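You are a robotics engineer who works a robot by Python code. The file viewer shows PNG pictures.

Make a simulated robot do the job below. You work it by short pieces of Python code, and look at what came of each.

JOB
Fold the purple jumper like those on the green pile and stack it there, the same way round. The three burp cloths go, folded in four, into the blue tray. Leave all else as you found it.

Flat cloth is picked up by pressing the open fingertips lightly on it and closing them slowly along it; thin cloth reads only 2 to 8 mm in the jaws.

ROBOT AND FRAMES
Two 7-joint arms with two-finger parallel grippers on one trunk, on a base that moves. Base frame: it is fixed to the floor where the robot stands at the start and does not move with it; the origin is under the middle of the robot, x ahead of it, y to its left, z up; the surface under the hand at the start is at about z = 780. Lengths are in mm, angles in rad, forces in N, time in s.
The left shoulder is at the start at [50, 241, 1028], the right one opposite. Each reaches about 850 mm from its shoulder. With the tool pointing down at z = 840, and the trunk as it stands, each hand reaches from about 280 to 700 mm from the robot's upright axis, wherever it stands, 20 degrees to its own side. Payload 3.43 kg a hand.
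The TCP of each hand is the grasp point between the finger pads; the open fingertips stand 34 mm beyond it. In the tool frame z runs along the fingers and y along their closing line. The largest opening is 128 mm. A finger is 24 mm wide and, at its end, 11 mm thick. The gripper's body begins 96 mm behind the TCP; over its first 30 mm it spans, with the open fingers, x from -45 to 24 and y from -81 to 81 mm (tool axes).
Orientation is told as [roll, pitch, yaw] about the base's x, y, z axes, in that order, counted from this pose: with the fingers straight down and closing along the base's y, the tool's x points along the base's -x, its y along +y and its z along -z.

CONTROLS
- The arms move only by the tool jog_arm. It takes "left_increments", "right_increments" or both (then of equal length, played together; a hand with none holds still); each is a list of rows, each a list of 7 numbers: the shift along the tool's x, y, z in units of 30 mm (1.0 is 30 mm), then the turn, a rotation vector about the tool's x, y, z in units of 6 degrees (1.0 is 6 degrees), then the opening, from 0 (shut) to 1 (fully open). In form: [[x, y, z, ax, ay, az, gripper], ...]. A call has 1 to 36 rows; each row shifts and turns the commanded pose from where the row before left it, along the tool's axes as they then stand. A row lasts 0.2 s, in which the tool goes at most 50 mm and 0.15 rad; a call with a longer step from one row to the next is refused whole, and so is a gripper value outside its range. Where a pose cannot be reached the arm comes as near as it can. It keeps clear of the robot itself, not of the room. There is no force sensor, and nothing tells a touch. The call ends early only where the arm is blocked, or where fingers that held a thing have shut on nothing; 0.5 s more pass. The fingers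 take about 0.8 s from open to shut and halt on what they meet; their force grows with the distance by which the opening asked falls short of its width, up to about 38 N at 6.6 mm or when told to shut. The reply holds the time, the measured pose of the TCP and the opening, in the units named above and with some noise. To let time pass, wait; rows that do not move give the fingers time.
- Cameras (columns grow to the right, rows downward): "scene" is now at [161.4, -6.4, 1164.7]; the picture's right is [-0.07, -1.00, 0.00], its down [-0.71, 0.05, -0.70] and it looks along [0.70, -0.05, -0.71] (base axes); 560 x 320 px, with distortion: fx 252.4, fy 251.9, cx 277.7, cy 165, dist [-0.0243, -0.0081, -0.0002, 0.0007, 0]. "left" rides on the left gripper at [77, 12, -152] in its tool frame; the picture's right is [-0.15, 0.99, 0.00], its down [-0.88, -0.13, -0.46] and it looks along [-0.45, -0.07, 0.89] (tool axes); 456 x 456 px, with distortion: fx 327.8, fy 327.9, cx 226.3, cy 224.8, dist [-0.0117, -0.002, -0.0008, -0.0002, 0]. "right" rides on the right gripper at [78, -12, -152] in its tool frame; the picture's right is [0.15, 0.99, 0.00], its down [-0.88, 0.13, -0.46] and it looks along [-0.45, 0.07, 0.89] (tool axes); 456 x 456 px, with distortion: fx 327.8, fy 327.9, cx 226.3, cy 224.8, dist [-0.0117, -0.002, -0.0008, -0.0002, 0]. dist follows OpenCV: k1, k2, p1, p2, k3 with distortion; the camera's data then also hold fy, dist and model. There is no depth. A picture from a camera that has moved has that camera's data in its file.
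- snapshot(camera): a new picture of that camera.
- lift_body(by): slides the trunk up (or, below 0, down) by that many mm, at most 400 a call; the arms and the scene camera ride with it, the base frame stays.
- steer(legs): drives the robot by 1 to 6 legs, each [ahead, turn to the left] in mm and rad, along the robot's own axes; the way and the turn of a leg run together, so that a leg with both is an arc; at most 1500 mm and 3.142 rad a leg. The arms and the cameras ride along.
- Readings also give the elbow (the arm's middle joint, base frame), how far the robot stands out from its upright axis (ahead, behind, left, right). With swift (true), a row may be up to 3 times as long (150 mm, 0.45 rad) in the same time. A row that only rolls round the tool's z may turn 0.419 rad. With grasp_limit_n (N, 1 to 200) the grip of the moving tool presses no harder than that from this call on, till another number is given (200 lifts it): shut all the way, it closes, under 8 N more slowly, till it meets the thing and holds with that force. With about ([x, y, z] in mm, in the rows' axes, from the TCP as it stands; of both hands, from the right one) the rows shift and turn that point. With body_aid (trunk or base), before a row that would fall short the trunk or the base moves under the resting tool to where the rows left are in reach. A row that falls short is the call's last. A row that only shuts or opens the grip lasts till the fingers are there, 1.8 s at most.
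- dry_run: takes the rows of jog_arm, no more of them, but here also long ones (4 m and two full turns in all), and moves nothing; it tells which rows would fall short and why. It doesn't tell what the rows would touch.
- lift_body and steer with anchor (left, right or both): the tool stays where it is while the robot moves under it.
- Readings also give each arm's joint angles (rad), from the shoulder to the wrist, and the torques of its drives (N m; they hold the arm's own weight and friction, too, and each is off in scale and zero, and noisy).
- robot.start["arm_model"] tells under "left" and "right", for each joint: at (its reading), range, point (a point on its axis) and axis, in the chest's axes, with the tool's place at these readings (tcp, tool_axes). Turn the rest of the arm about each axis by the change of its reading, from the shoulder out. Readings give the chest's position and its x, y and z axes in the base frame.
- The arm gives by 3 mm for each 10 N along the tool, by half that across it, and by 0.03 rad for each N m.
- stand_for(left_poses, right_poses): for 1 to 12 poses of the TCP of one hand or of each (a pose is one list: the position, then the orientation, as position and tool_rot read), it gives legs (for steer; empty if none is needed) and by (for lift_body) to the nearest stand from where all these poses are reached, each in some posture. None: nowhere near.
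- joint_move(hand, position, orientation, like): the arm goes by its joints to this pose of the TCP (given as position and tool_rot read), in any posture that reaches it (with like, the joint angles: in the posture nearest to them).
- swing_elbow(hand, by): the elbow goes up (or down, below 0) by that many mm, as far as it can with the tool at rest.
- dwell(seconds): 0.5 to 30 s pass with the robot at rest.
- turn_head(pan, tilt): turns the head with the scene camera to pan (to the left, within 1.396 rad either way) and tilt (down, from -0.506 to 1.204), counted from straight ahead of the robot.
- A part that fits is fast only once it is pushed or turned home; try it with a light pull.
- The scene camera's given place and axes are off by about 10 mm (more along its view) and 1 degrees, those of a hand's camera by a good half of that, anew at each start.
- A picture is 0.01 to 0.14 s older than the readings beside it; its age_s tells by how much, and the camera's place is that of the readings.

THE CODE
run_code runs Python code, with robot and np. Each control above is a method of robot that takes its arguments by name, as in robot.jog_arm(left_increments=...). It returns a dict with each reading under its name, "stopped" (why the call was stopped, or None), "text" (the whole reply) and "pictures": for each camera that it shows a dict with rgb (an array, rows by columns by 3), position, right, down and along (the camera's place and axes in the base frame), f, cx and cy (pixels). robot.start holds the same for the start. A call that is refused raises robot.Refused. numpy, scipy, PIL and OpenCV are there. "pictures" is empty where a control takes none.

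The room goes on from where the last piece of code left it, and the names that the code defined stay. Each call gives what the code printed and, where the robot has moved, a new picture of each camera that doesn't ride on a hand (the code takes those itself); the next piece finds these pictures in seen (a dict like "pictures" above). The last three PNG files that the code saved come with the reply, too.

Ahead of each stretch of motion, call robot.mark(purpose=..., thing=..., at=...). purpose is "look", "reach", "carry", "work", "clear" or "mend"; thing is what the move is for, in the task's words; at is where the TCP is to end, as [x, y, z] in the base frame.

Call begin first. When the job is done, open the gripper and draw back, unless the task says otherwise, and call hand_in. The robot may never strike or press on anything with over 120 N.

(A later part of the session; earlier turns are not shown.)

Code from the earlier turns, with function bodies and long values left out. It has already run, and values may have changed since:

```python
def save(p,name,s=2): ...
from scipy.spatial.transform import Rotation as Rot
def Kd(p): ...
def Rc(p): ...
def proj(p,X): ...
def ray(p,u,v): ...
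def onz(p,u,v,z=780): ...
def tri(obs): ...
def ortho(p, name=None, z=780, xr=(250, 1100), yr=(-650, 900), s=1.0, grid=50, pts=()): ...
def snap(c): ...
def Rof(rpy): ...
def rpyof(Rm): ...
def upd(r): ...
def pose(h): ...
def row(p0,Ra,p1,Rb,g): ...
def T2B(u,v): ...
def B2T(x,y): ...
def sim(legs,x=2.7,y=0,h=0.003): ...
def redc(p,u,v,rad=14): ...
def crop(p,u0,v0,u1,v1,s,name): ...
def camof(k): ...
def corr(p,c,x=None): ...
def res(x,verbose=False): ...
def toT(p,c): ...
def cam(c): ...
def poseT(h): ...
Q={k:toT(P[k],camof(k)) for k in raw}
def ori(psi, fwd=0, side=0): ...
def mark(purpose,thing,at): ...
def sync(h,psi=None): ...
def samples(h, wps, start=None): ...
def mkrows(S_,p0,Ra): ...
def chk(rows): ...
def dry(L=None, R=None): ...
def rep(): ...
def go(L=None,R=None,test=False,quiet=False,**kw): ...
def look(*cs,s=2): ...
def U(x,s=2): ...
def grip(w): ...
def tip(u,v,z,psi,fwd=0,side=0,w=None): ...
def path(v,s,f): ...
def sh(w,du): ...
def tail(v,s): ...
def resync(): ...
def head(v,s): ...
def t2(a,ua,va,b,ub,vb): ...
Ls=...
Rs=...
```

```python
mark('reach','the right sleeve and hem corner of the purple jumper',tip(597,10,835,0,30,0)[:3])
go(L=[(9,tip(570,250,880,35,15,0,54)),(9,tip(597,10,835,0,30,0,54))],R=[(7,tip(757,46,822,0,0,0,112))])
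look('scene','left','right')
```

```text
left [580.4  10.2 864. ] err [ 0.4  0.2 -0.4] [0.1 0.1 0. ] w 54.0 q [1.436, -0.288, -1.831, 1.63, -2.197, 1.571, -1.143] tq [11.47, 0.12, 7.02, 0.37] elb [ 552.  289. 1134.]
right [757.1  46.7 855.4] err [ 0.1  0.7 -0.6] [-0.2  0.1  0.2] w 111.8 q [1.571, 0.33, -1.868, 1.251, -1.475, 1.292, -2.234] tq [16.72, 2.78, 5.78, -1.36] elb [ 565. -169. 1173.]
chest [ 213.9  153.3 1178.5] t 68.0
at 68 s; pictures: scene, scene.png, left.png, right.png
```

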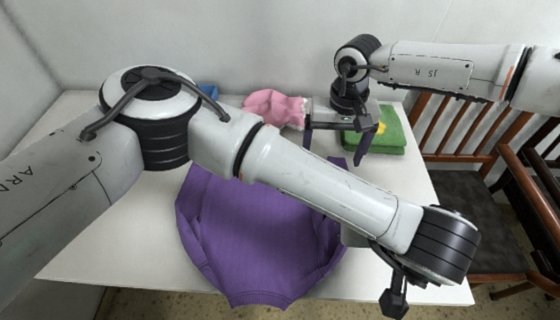

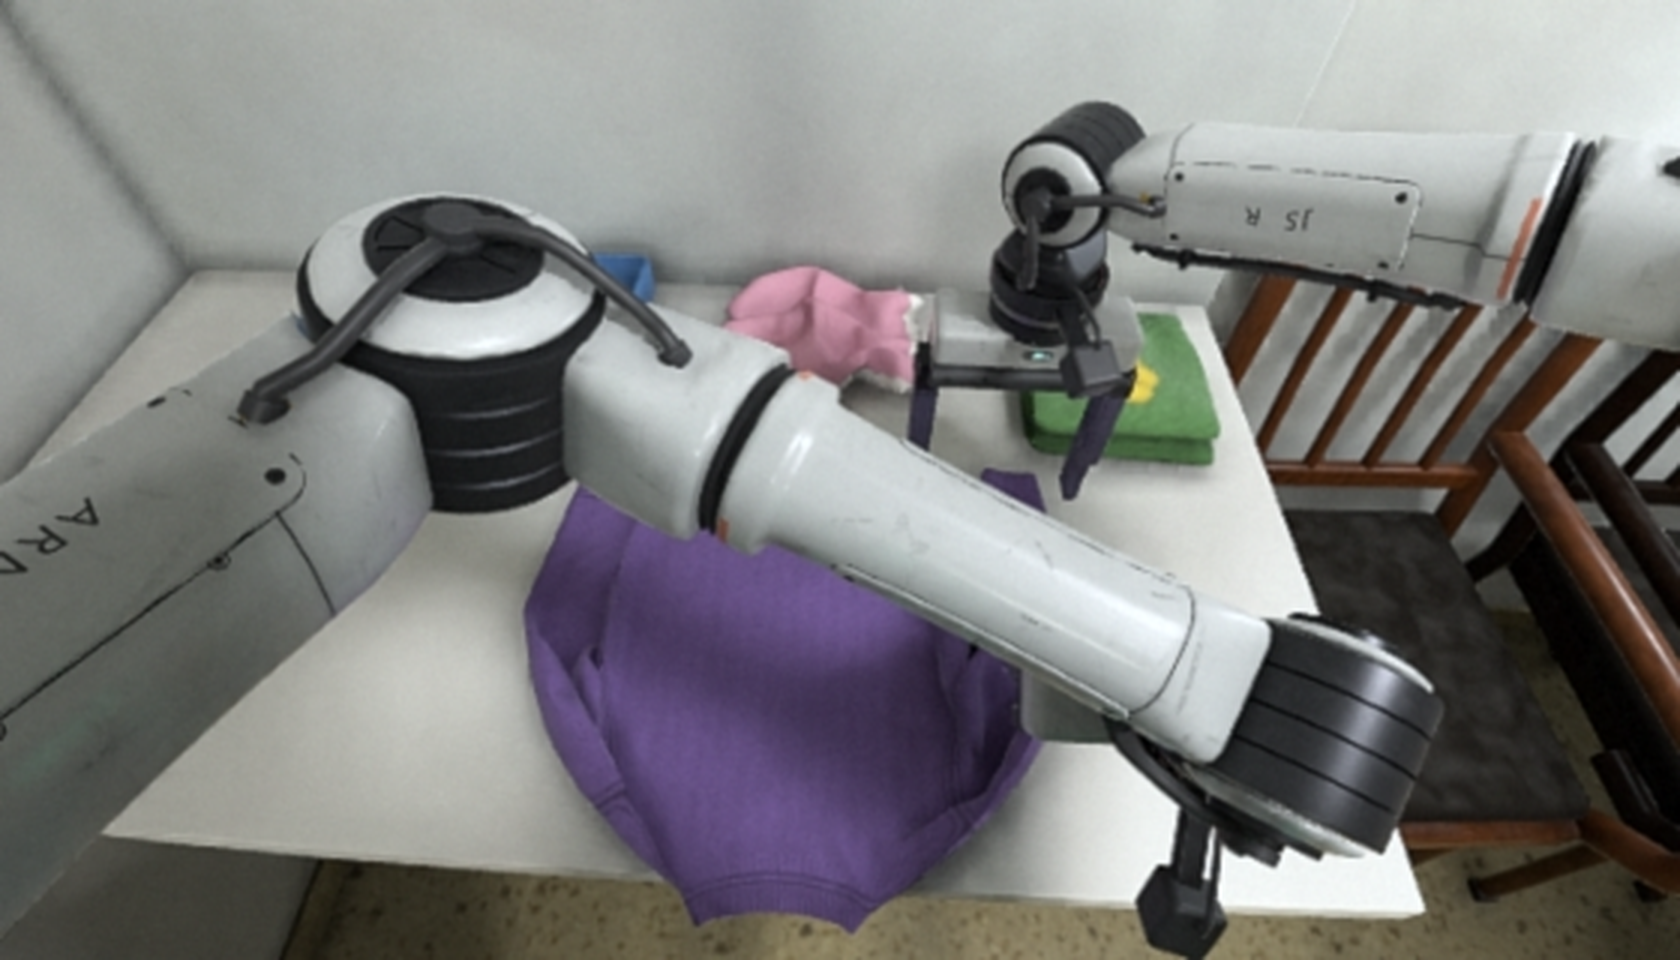

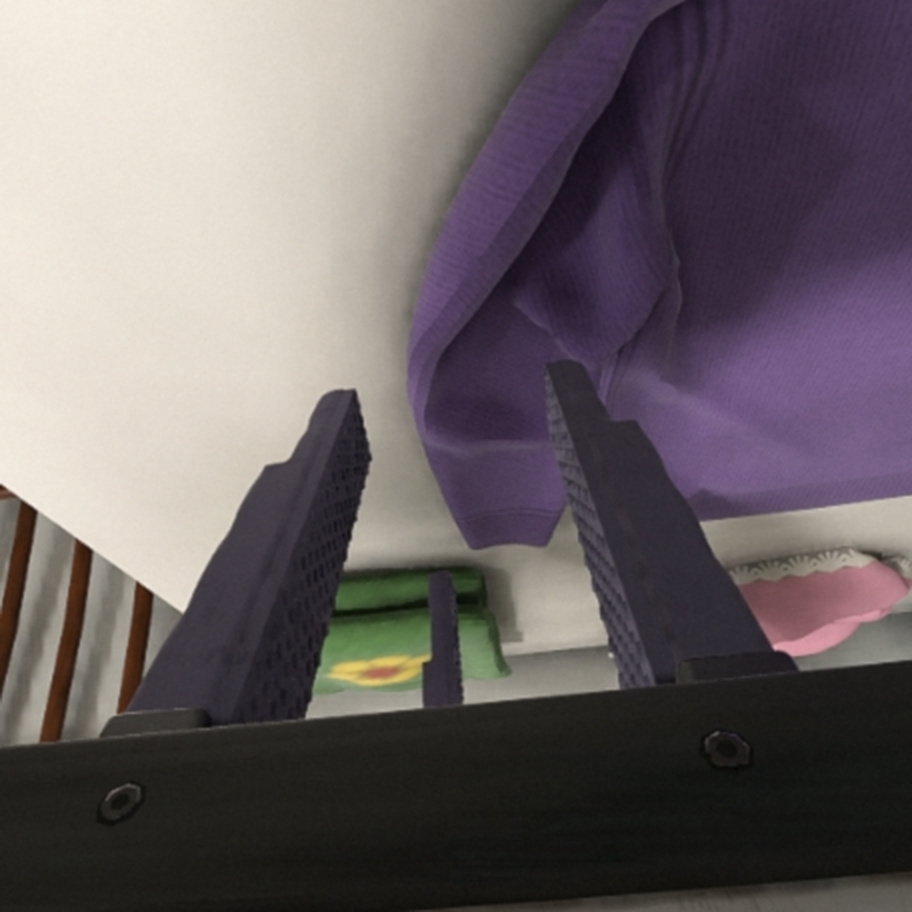

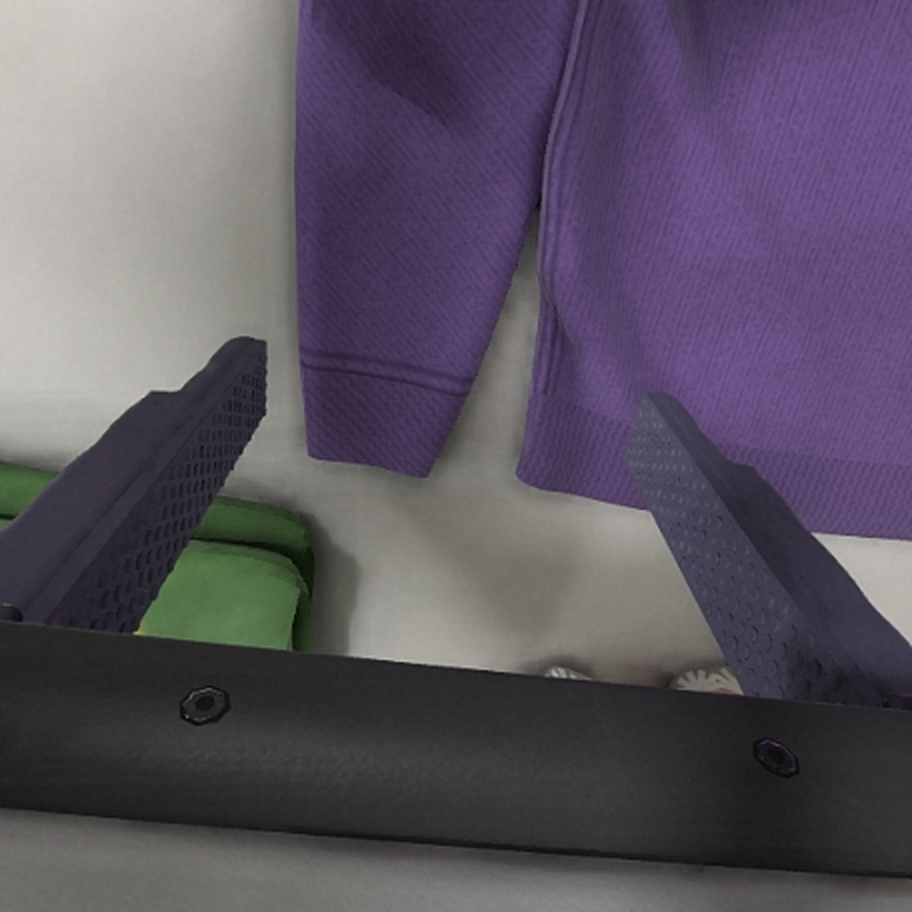

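```python
go(L=[(5,tip(597,7,789,0,30,0,48))],R=[(5,tip(760,46,781,0,0,0,112))])
go(L=[(9,tip(597,12,789,0,30,0,0))],R=[(9,tip(760,86,781,0,0,0,0))])
mark('work','fold in the right side of the purple jumper',tip(597,225,805,0,30,-35)[:3])
go(L=[(3,tip(597,25,815,0,30,-3))],R=[(3,tip(760,92,800,0,3,-3))])
look('scene','left','right')
```

```text
left [580.7   6.8 818.1] err [ 0.7 -0.2 -0.3] [ 0.1 -0.1  0. ] w 48.0 q [1.333, -0.305, -1.906, 1.552, -2.288, 1.517, -1.141] tq [9.98, -0.77, 6.38, 0.62] elb [ 543.  284. 1104.]
right [759.7  46.8 816.8] err [-0.3  0.8  1.8] [0.1 0.  0.3] w 111.5 q [1.499, 0.302, -1.885, 1.185, -1.504, 1.234, -2.26] tq [15.07, 2.33, 4.77, -1.14] elb [ 565. -161. 1150.]
chest [ 213.5  153.  1178. ] t 69.5
left [580.8  11.8 817.9] err [ 0.8 -0.2 -0.5] [ 0.1 -0.   0. ] w 3.0 q [1.339, -0.291, -1.908, 1.571, -2.288, 1.517, -1.138] tq [10.24, -0.67, 6.69, 0.43] elb [ 546.  289. 1104.]
right [759.9  87.3 816.7] err [-0.1  1.3  1.7] [ 0.4 -0.1  0. ] w 14.8 q [1.485, 0.201, -1.871, 1.114, -1.503, 1.243, -2.224] tq [15.59, 1.82, 3.41, -1.8] elb [ 572. -130. 1146.]
chest [ 213.6  153.1 1177.9] t 72.1
left [580.6  26.6 844.6] err [0.6 0.1 0.2] [-0.1  0.3 -0.1] w 3.0 q [1.391, -0.201, -1.859, 1.719, -2.285, 1.525, -1.096] tq [10.93, -0.27, 7.01, 0.32] elb [ 557.  315. 1118.]
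right [757.9  94.3 833.9] err [-0.3  0.5 -0. ] [-0.1  0.   0.1] w 6.5 q [1.536, 0.175, -1.895, 1.176, -1.548, 1.271, -2.126] tq [16.83, 2.08, 5.49, -1.92] elb [ 573. -122. 1161.]
chest [ 213.9  153.2 1177.8] t 73.5
at 74 s; pictures: scene, scene.png, left.png, right.png
```

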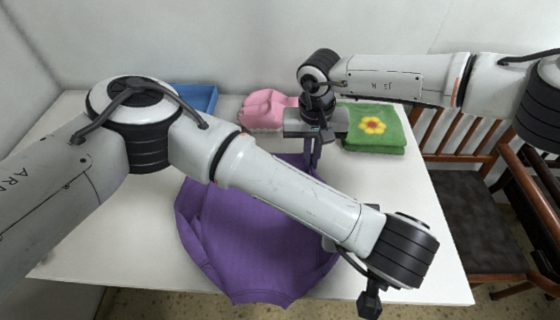

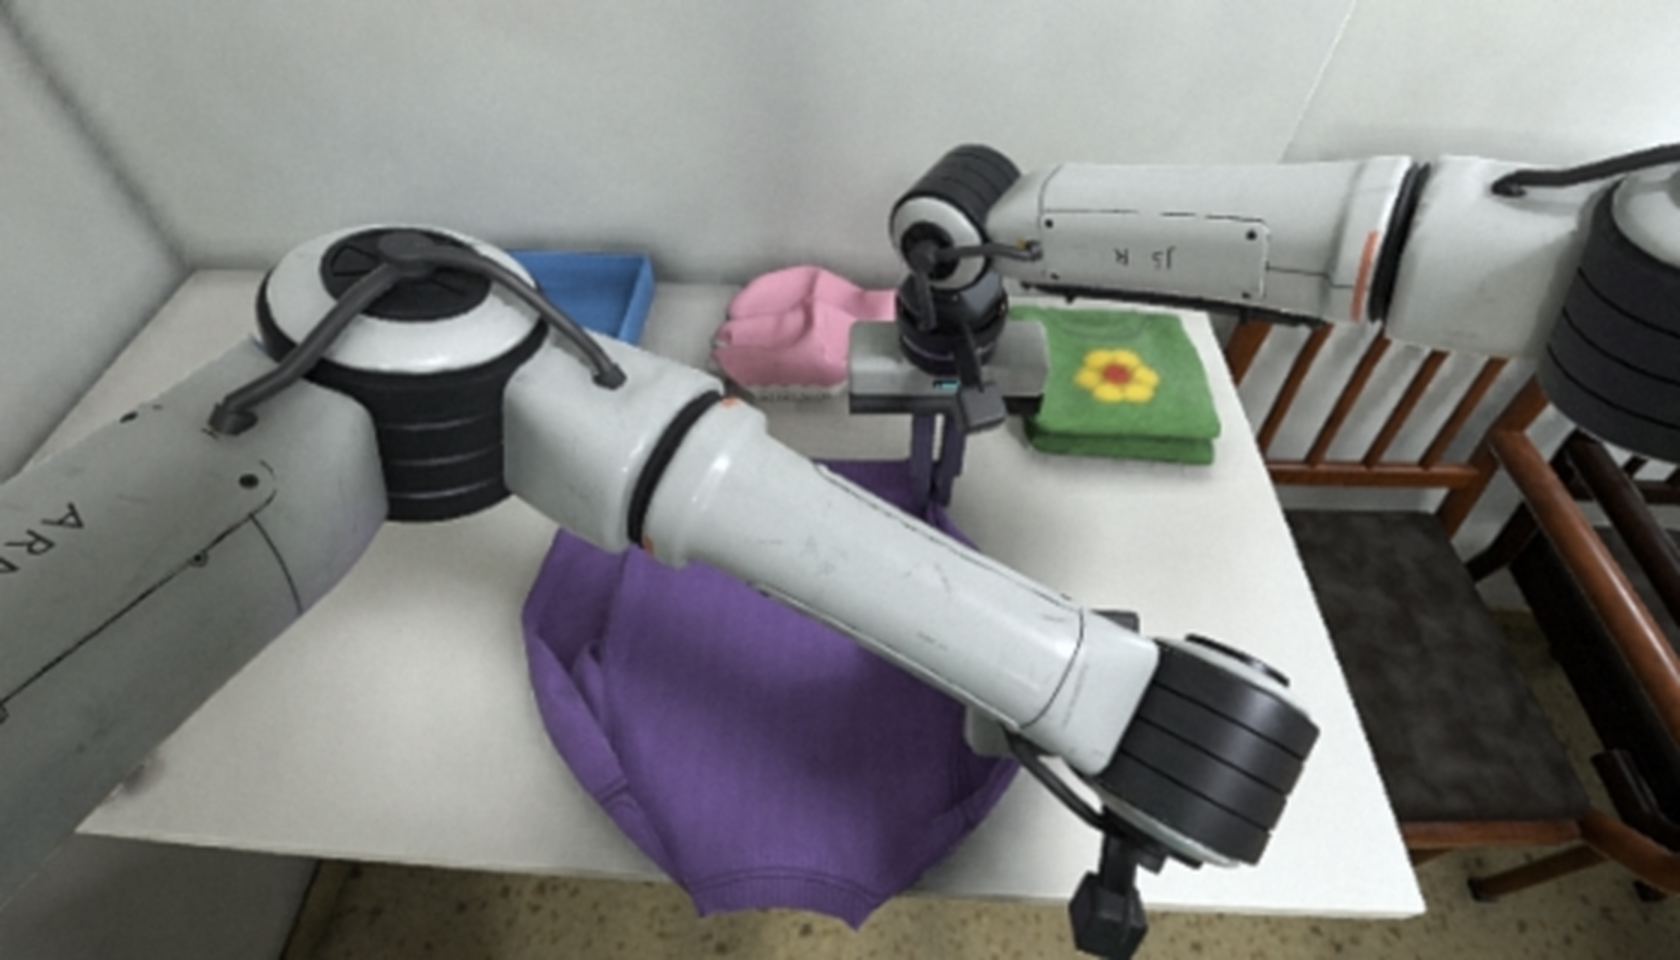

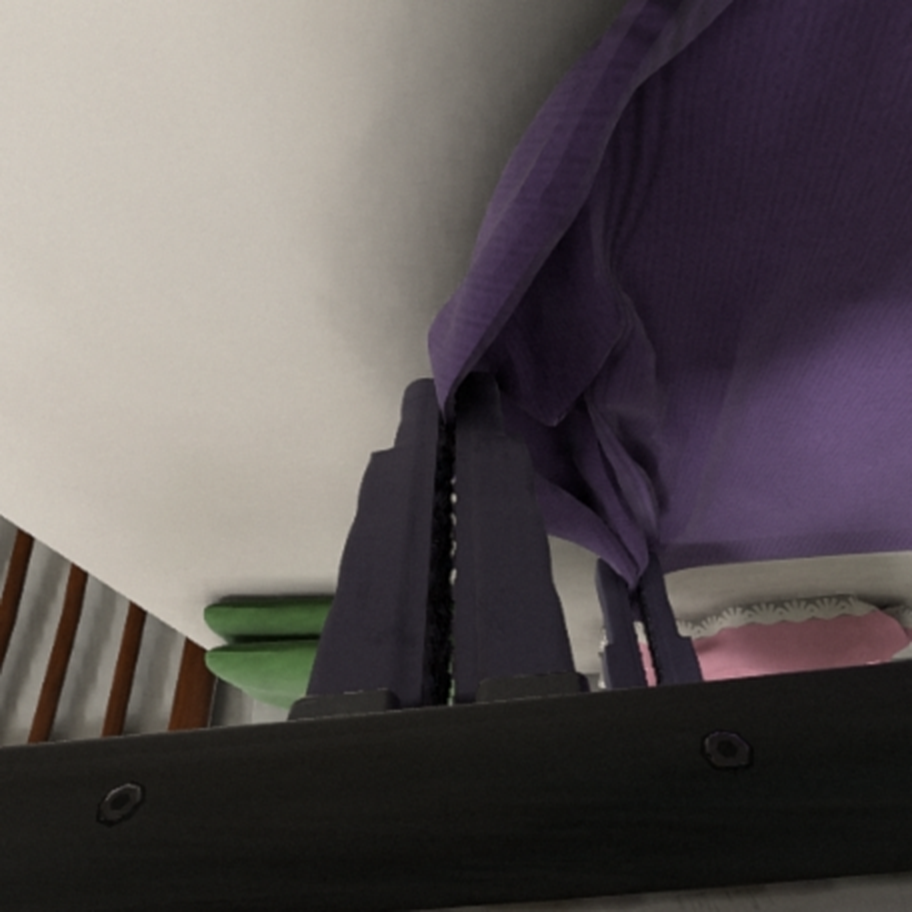

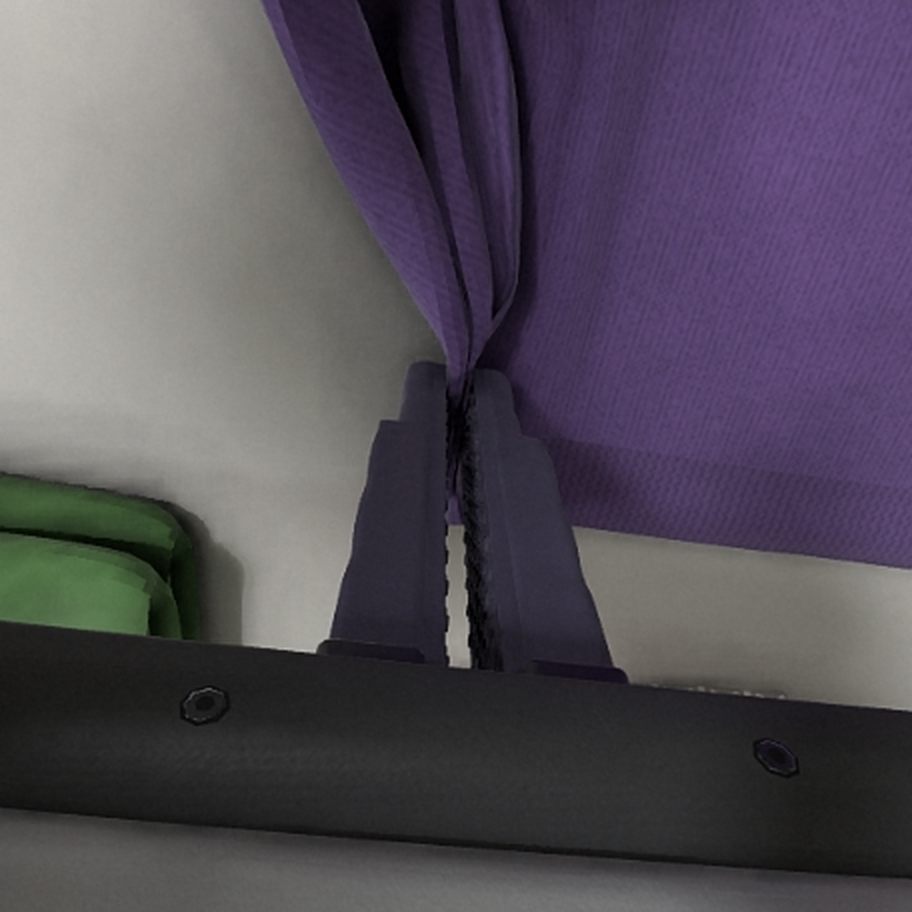

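```python
go(L=[(3,tip(597,62,848,0,30,-10)),(4,tip(597,125,862,0,30,-20)),(4,tip(597,185,838,0,30,-30)),(4,tip(597,215,810,0,30,-36))],
   R=[(3,tip(760,105,814,0,5,-7)),(4,tip(760,125,822,0,8,-14)),(4,tip(760,145,815,0,11,-20)),(4,tip(760,154,804,0,13,-24))])
look('scene','left','right'); ortho(Q['s'],'o1.png',z=790,xr=(400,870),yr=(-100,500),s=2.2);
```

```text
left [580.7 232.9 833.1] err [ 0.7  0.6 -0.7] [-0.   0.1 -0.3] w 3.0 q [0.742, 0.984, -1.466, 2.349, -2.854, 0.841, -1.365] tq [7.22, 4.19, 5.16, 3.6] elb [ 391.  643. 1041.]
right [752.4 168.2 833.8] err [ 0.   0.8 -0.5] [0.  0.2 0.2] w 6.5 q [1.508, -0.295, -2.054, 0.838, -1.684, 1.47, -2.0] tq [15.96, 1.73, 3.38, -3.0] elb [ 555.   20. 1151.]
chest [ 213.9  153.  1178.4] t 77.2
at 77 s; pictures: scene, left.png, right.png, o1.png
```

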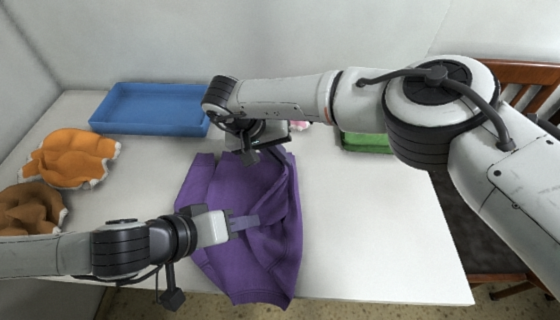

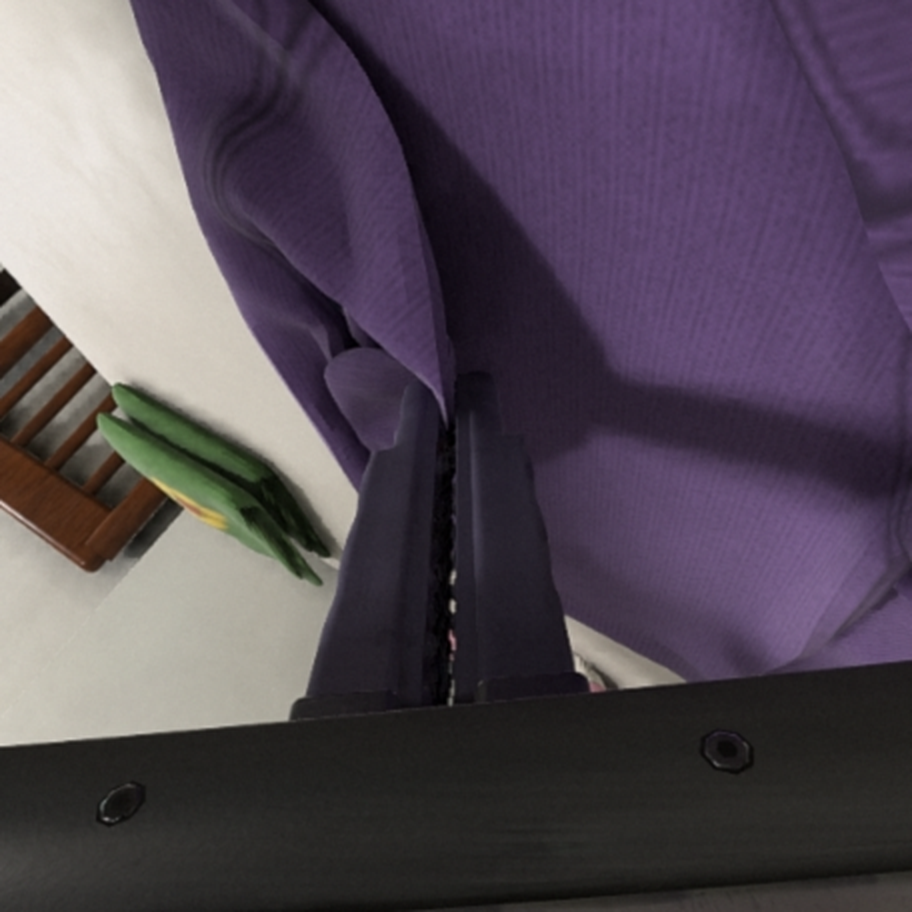

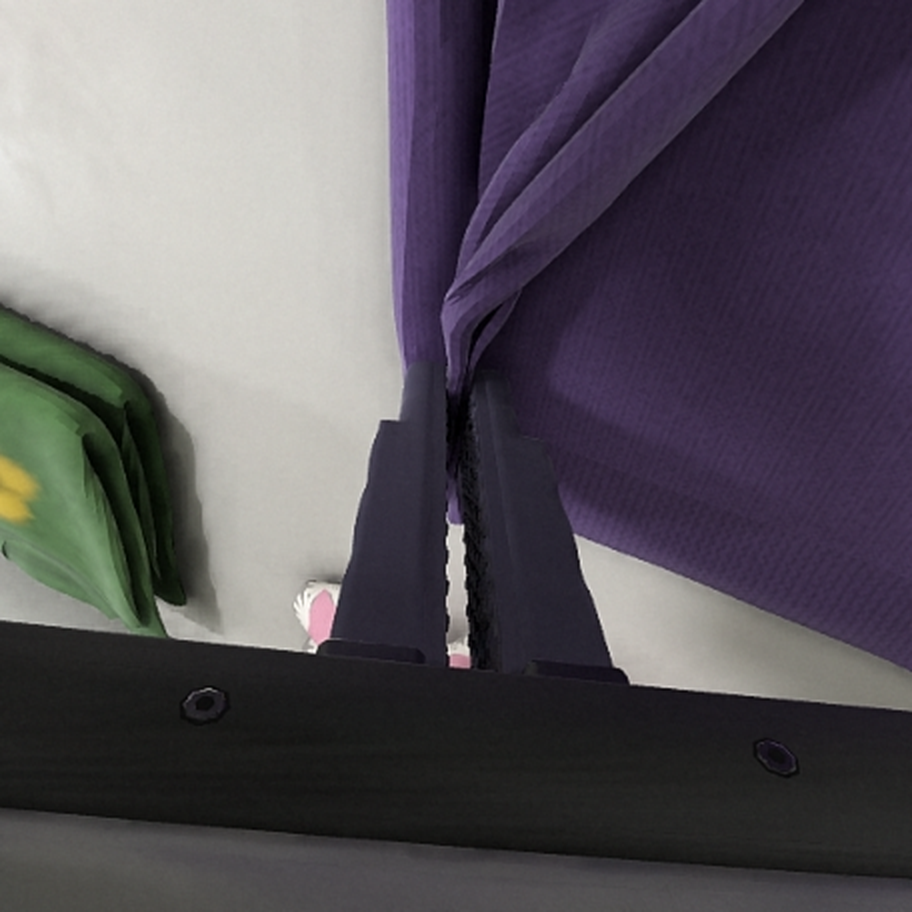

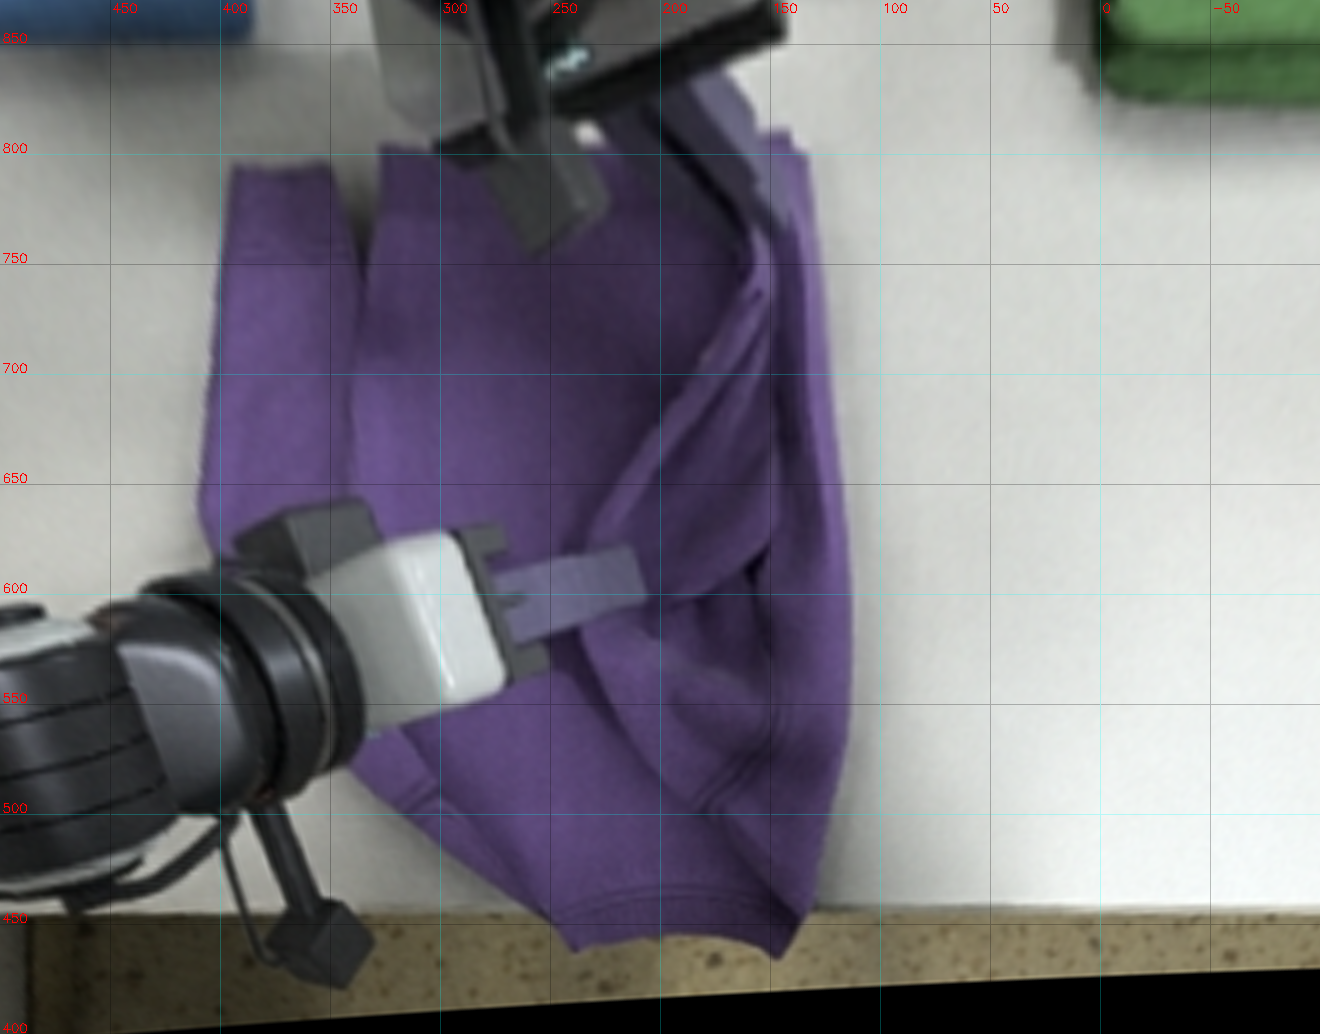

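```python
go(L=[(4,tip(586,203,803,0,30,-36))],R=[(4,tip(757,134,800,0,13,-24))])
look('scene','right'); ortho(Q['s'],'o1.png',z=790,xr=(400,870),yr=(-100,500),s=2.2);
```

```text
left [569.5 220.7 826. ] err [ 0.5  0.4 -0.8] [-0.   0.1 -0.3] w 3.0 q [0.435, 0.901, -1.183, 2.354, -2.854, 0.93, -1.548] tq [5.45, 5.17, 4.75, 4.28] elb [356. 626. 993.]
right [749.  148.3 830.1] err [-0.3  0.8 -0.2] [0.  0.2 0.2] w 6.5 q [1.531, -0.22, -2.061, 0.958, -1.693, 1.456, -1.953] tq [16.63, 2.47, 3.77, -3.04] elb [ 5.630e+02 -1.000e+00  1.156e+03]
chest [ 213.8  153.  1177.6] t 78.4
at 79 s; pictures: scene, scene.png, right.png, o1.png
```

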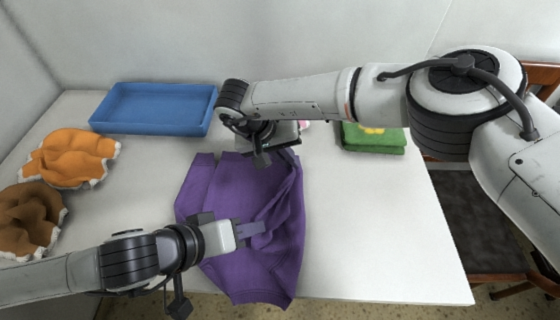

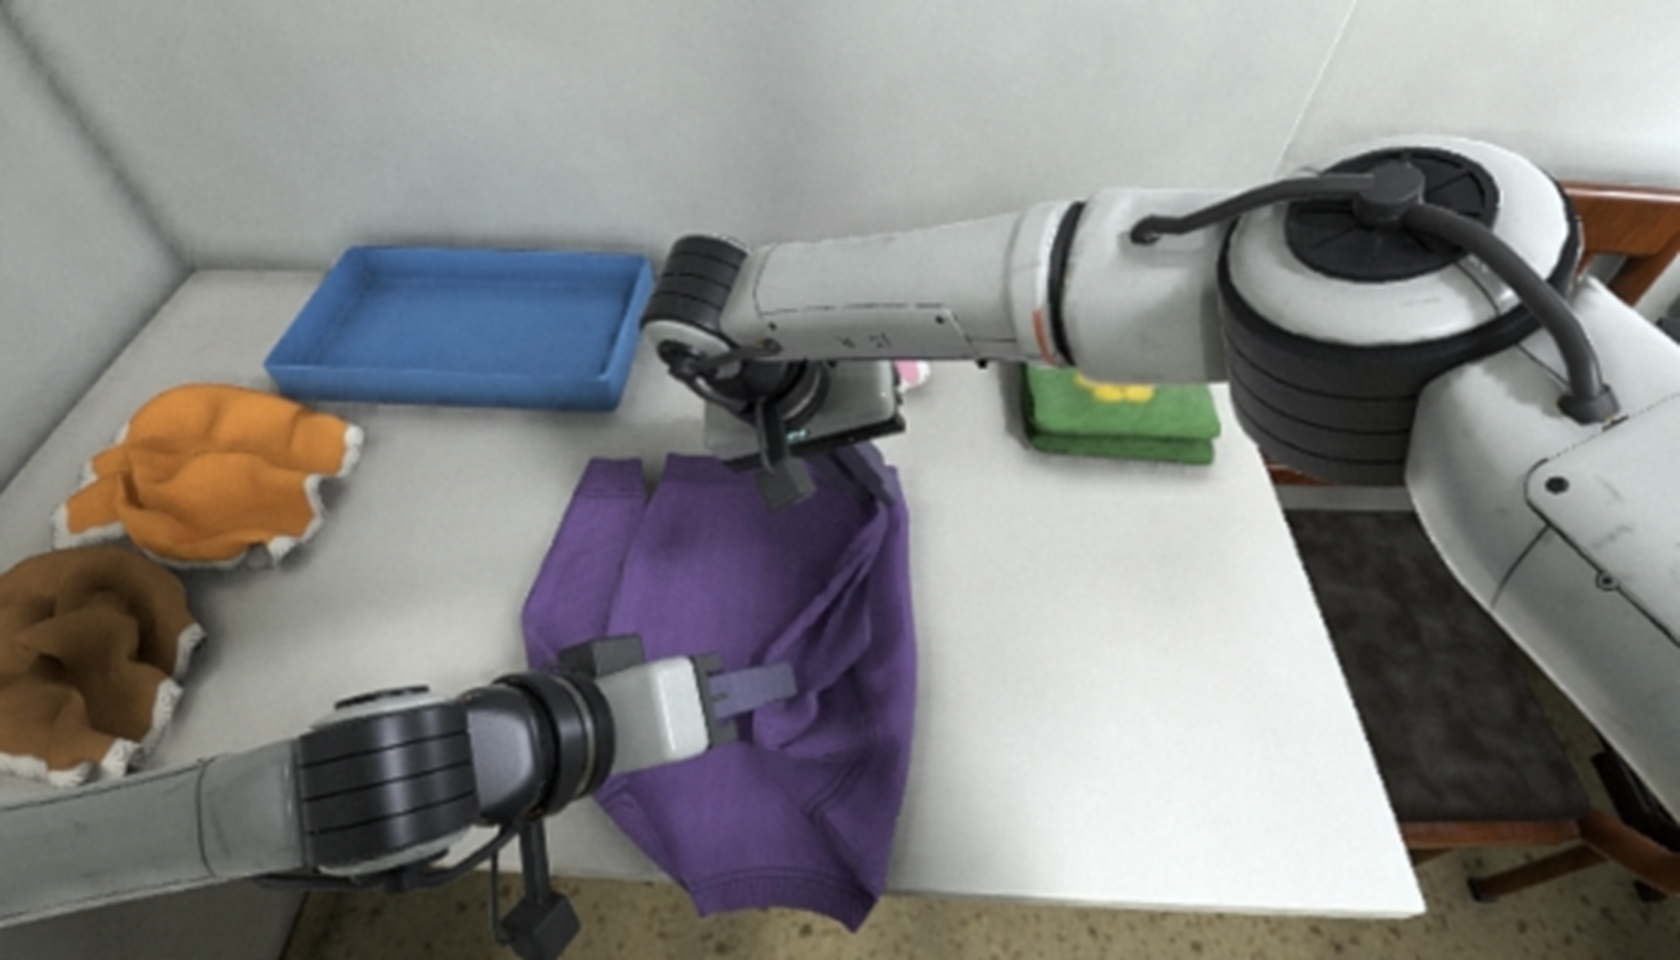

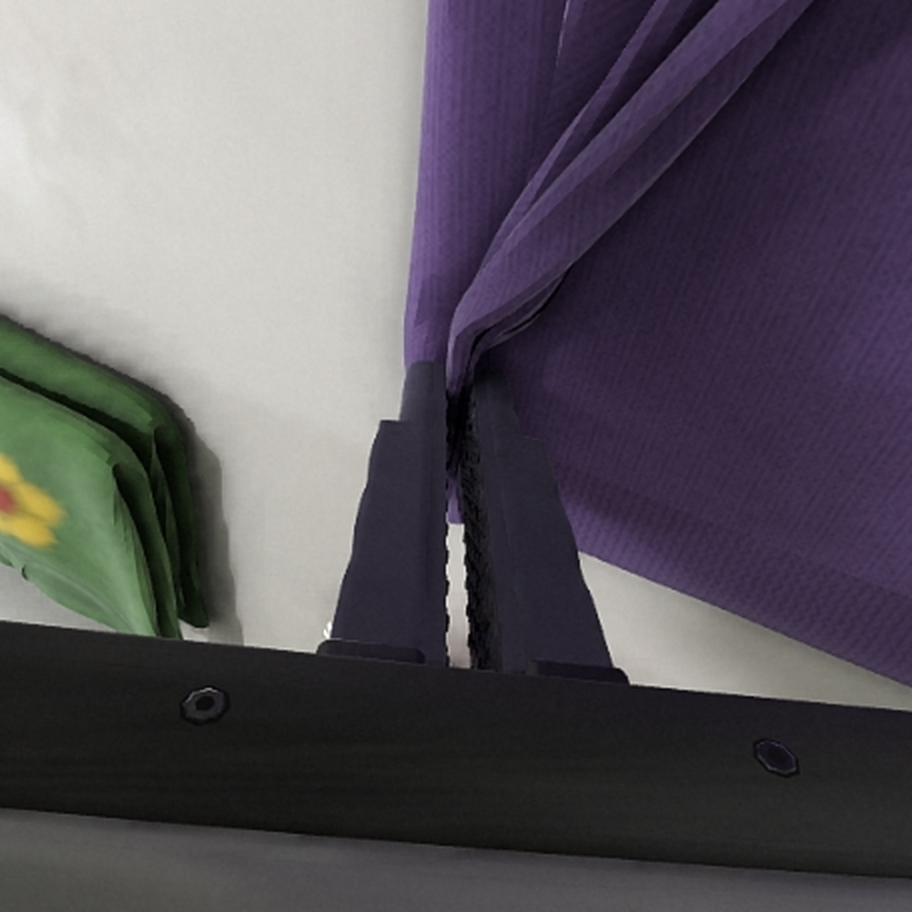

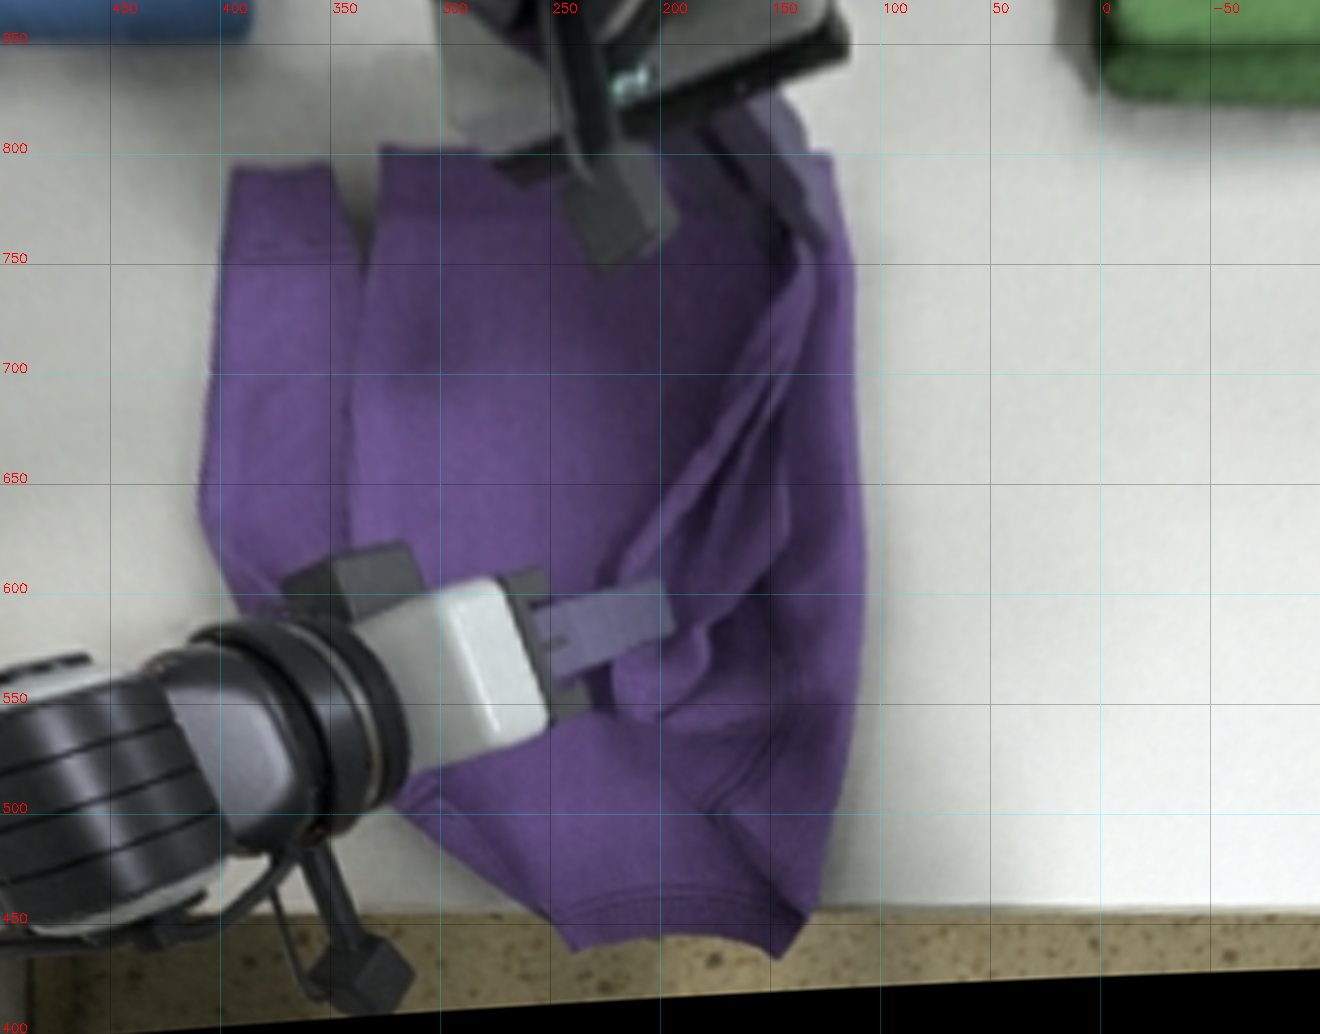

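```python
mark('clear','the right side of the purple jumper',tip(760,362,840,0,0,0)[:3])
go(L=[(3,tip(586,206,808,0,30,-36,26)),(4,tip(584,240,845,0,27,-30,40)),(11,tip(755,360,850,0,0,0,90))],
   R=[(3,tip(757,140,804,0,13,-24,28)),(4,tip(752,168,835,0,13,-20,36)),(11,tip(690,160,930,0,12,0,54))])
look('scene','right','left'); ortho(Q['s'],'o1.png',z=790,xr=(400,870),yr=(-100,500),s=2.2);
```

```text
left [755.3 360.5 883.1] err [ 0.3  0.5 -0.9] [ 0.1 -0.  -0. ] w 90.2 q [1.218, 0.564, -1.194, 1.372, -1.901, 1.684, -2.412] tq [15.35, 2.56, 6.21, 1.23] elb [ 520.  545. 1092.]
right [684.2 159.2 962.4] err [ 1.3 -0.8 -0.9] [-0.   0.2  0.1] w 52.5 q [1.805, 0.197, -1.798, 1.637, -1.559, 1.349, -1.703] tq [15.49, 2.5, 6.5, -1.94] elb [ 565. -128. 1246.]
chest [ 213.9  153.1 1179.1] t 83.3
at 83 s; pictures: scene, right.png, left.png, o1.png
```

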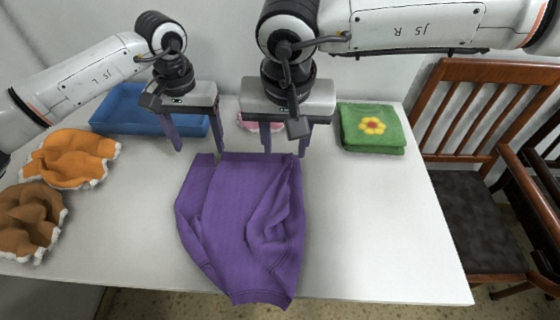

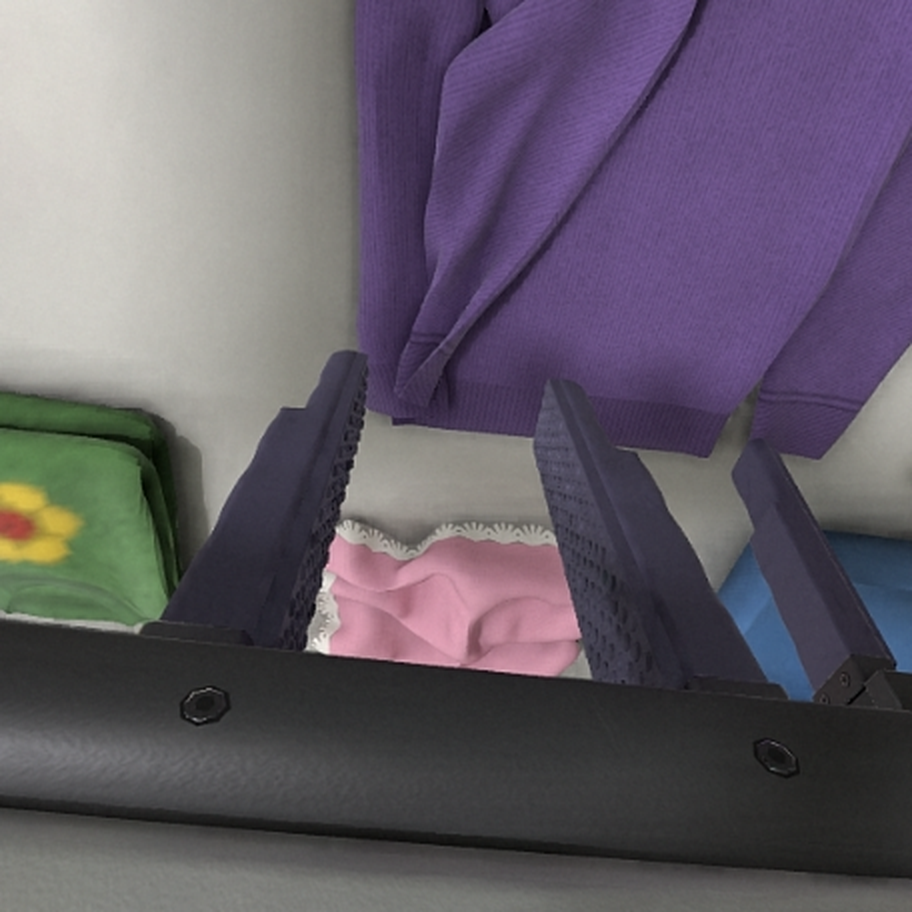

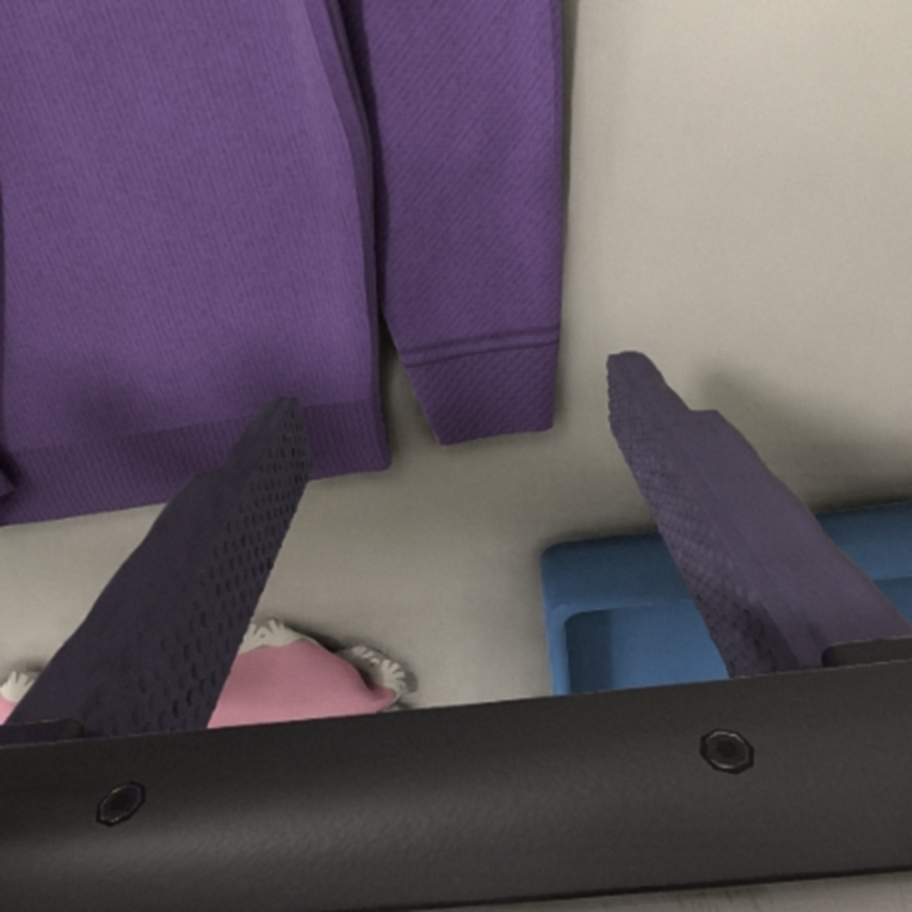

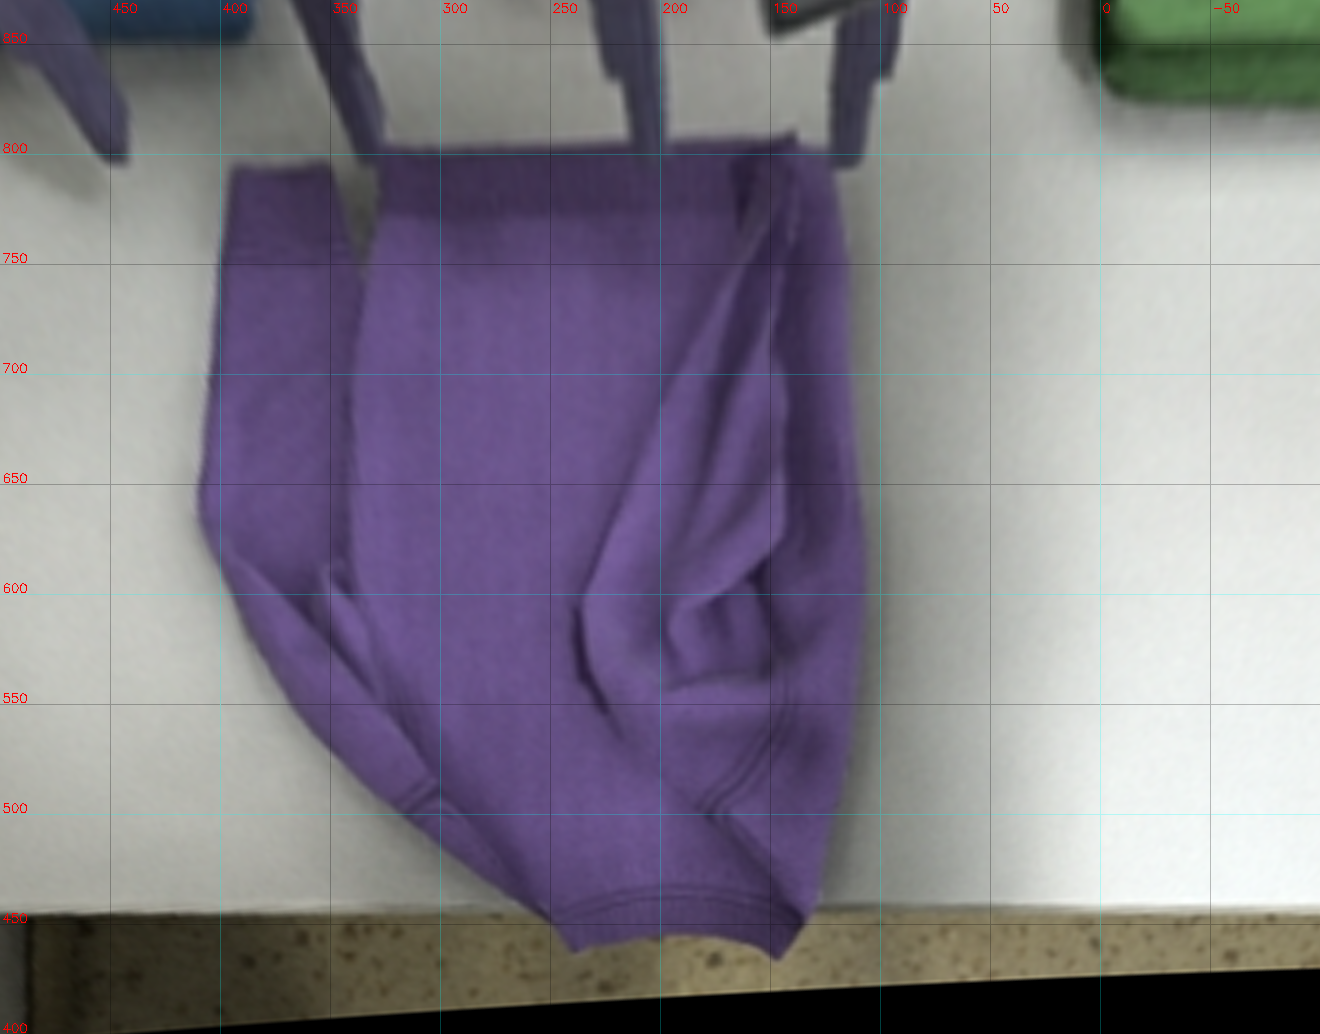

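```python
Rs=[tip(598,385,830,0,30,0,48),tip(598,385,789,0,30,0),tip(598,330,848,0,30,10),tip(596,270,860,0,30,20),tip(592,210,836,0,30,30),tip(586,180,806,0,30,36)]
Ls=[tip(760,353,820,0,0,0,100),tip(760,353,782,0,0,0),tip(760,300,814,0,5,7),tip(760,278,822,0,8,14),tip(760,256,815,0,11,20),tip(758,246,802,0,13,24)]
dry(L=Ls,R=Rs)
go(R=[(7,tip(615,300,875,0,24,0,50)),(6,tip(598,385,832,0,30,0,48))],L=[(6,tip(760,353,822,0,0,0,100))],test=True)
```

```text
right hand would fall short: row 1, 2, 3, 6 (row 1: the arm would meet the robot's body; short by 74.0 mm and 0.087 rad; another posture of the arm reaches the last pose; with body_aid the robot looks for a place from which the rows are in reach)
rows 13 {'left': (np.float64(4.9), np.float64(0.0)), 'right': (np.float64(28.9), np.float64(0.036))}
right hand would fall short: row 9, 10, 11, 12, 13 (row 9: the arm would meet the robot's body; short by 12.0 mm and 0.017 rad; no clear posture reaches the last pose from here; it does with the tool turned by [0.436, 0.227, 0.192] rad about the base axes; with body_aid the robot looks for a place from which the rows are in reach)
at 83 s; pictures: scene
```

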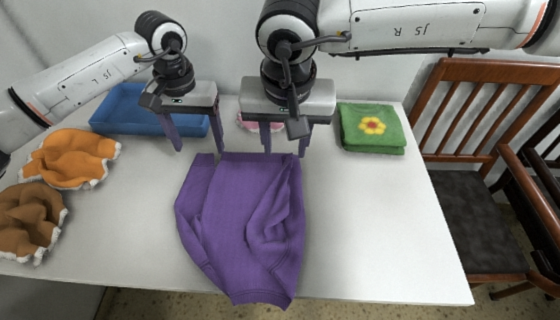

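```python
def lean(psi,lam=0,rho=0):
    # yaw psi; fingers lean by lam along the hand's heading, by rho to its left
    M=Rot.from_euler('z',psi,degrees=True)*Rot.from_euler('x',rho,degrees=True)*Rot.from_euler('y',-lam,degrees=True)
    a,b,c=M.as_euler('XYZ',degrees=True)
    c=c+360*round((psi-c)/360)
    return c,-b,a
for ps,lam in((36,35),(36,42),(42,40)):
    o=lean(ps,lam); print(np.round(o,1))
    Rs=[tip(598,385,830,*o,48),tip(598,385,790,*o),tip(598,330,848,25,30,24),tip(596,270,860,15,30,27),tip(592,210,836,8,30,30),tip(586,180,806,5,32,30)]
    dry(L=Ls,R=Rs)
```

```text
[41.6 27.6 22.4]
right hand would fall short: row 6 (row 6: joint 5 at its end (1 is at the shoulder); short by 13.0 mm and 0.017 rad; another posture of the arm reaches the last pose; with body_aid the robot looks for a place from which the rows are in reach)
[44.4 32.8 27.9]
right hand would fall short: row 6 (row 6: joint 5 at its end (1 is at the shoulder); short by 13.0 mm and 0.017 rad; another posture of the arm reaches the last pose; with body_aid the robot looks for a place from which the rows are in reach)
[49.6 28.5 29.3]
right hand would fall short: row 6 (row 6: joint 5 at its end (1 is at the shoulder); short by 12.0 mm and 0.017 rad; another posture of the arm reaches the last pose; with body_aid the robot looks for a place from which the rows are in reach)
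at 83 s; pictures: scene
```

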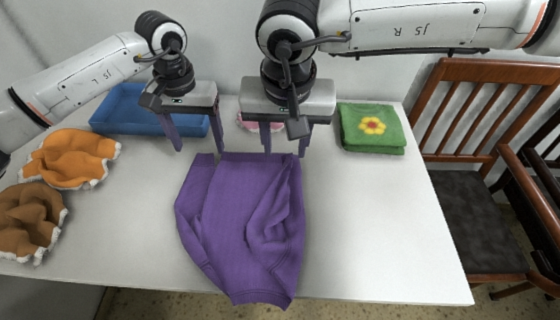

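```python
o=lean(35,35)
dry(L=Ls,R=[tip(598,385,830,*o,48),tip(598,385,790,*o),tip(598,330,848,25,26,24),tip(596,270,860,12,24,27),tip(592,210,836,2,22,30),tip(586,180,806,-3,20,32)])
mark('reach','the left sleeve and hem corner of the purple jumper',tip(598,385,832,*o)[:3])
go(R=[(7,tip(620,300,880,24,22,12,50)),(6,tip(598,385,832,*o,48))],L=[(6,tip(760,353,822,0,0,0,100))])
look('scene','right','left'); ortho(Q['r'],'o1.png',z=795,xr=(520,720),yr=(280,480),s=4,grid=20);
```

```text
every row is in reach
left [760.1 353.1 854.7] err [ 0.1  0.1 -1.3] [ 0.1  0.1 -0. ] w 100.2 q [1.187, 0.527, -1.216, 1.318, -1.929, 1.634, -2.426] tq [15.62, 1.69, 6.9, 1.41] elb [ 522.  536. 1080.]
right [582.3 373.2 859.7] err [ 0.3 -0.6 -0.2] [ 0.   0.1 -0.1] w 49.5 q [1.342, -0.255, -1.803, 1.602, -2.412, 1.279, -1.702] tq [12.1, 0.49, 6.29, 0.43] elb [ 551.   10. 1106.]
chest [ 213.8  153.1 1177.5] t 87.0
at 87 s; pictures: scene, right.png, left.png, o1.png
```

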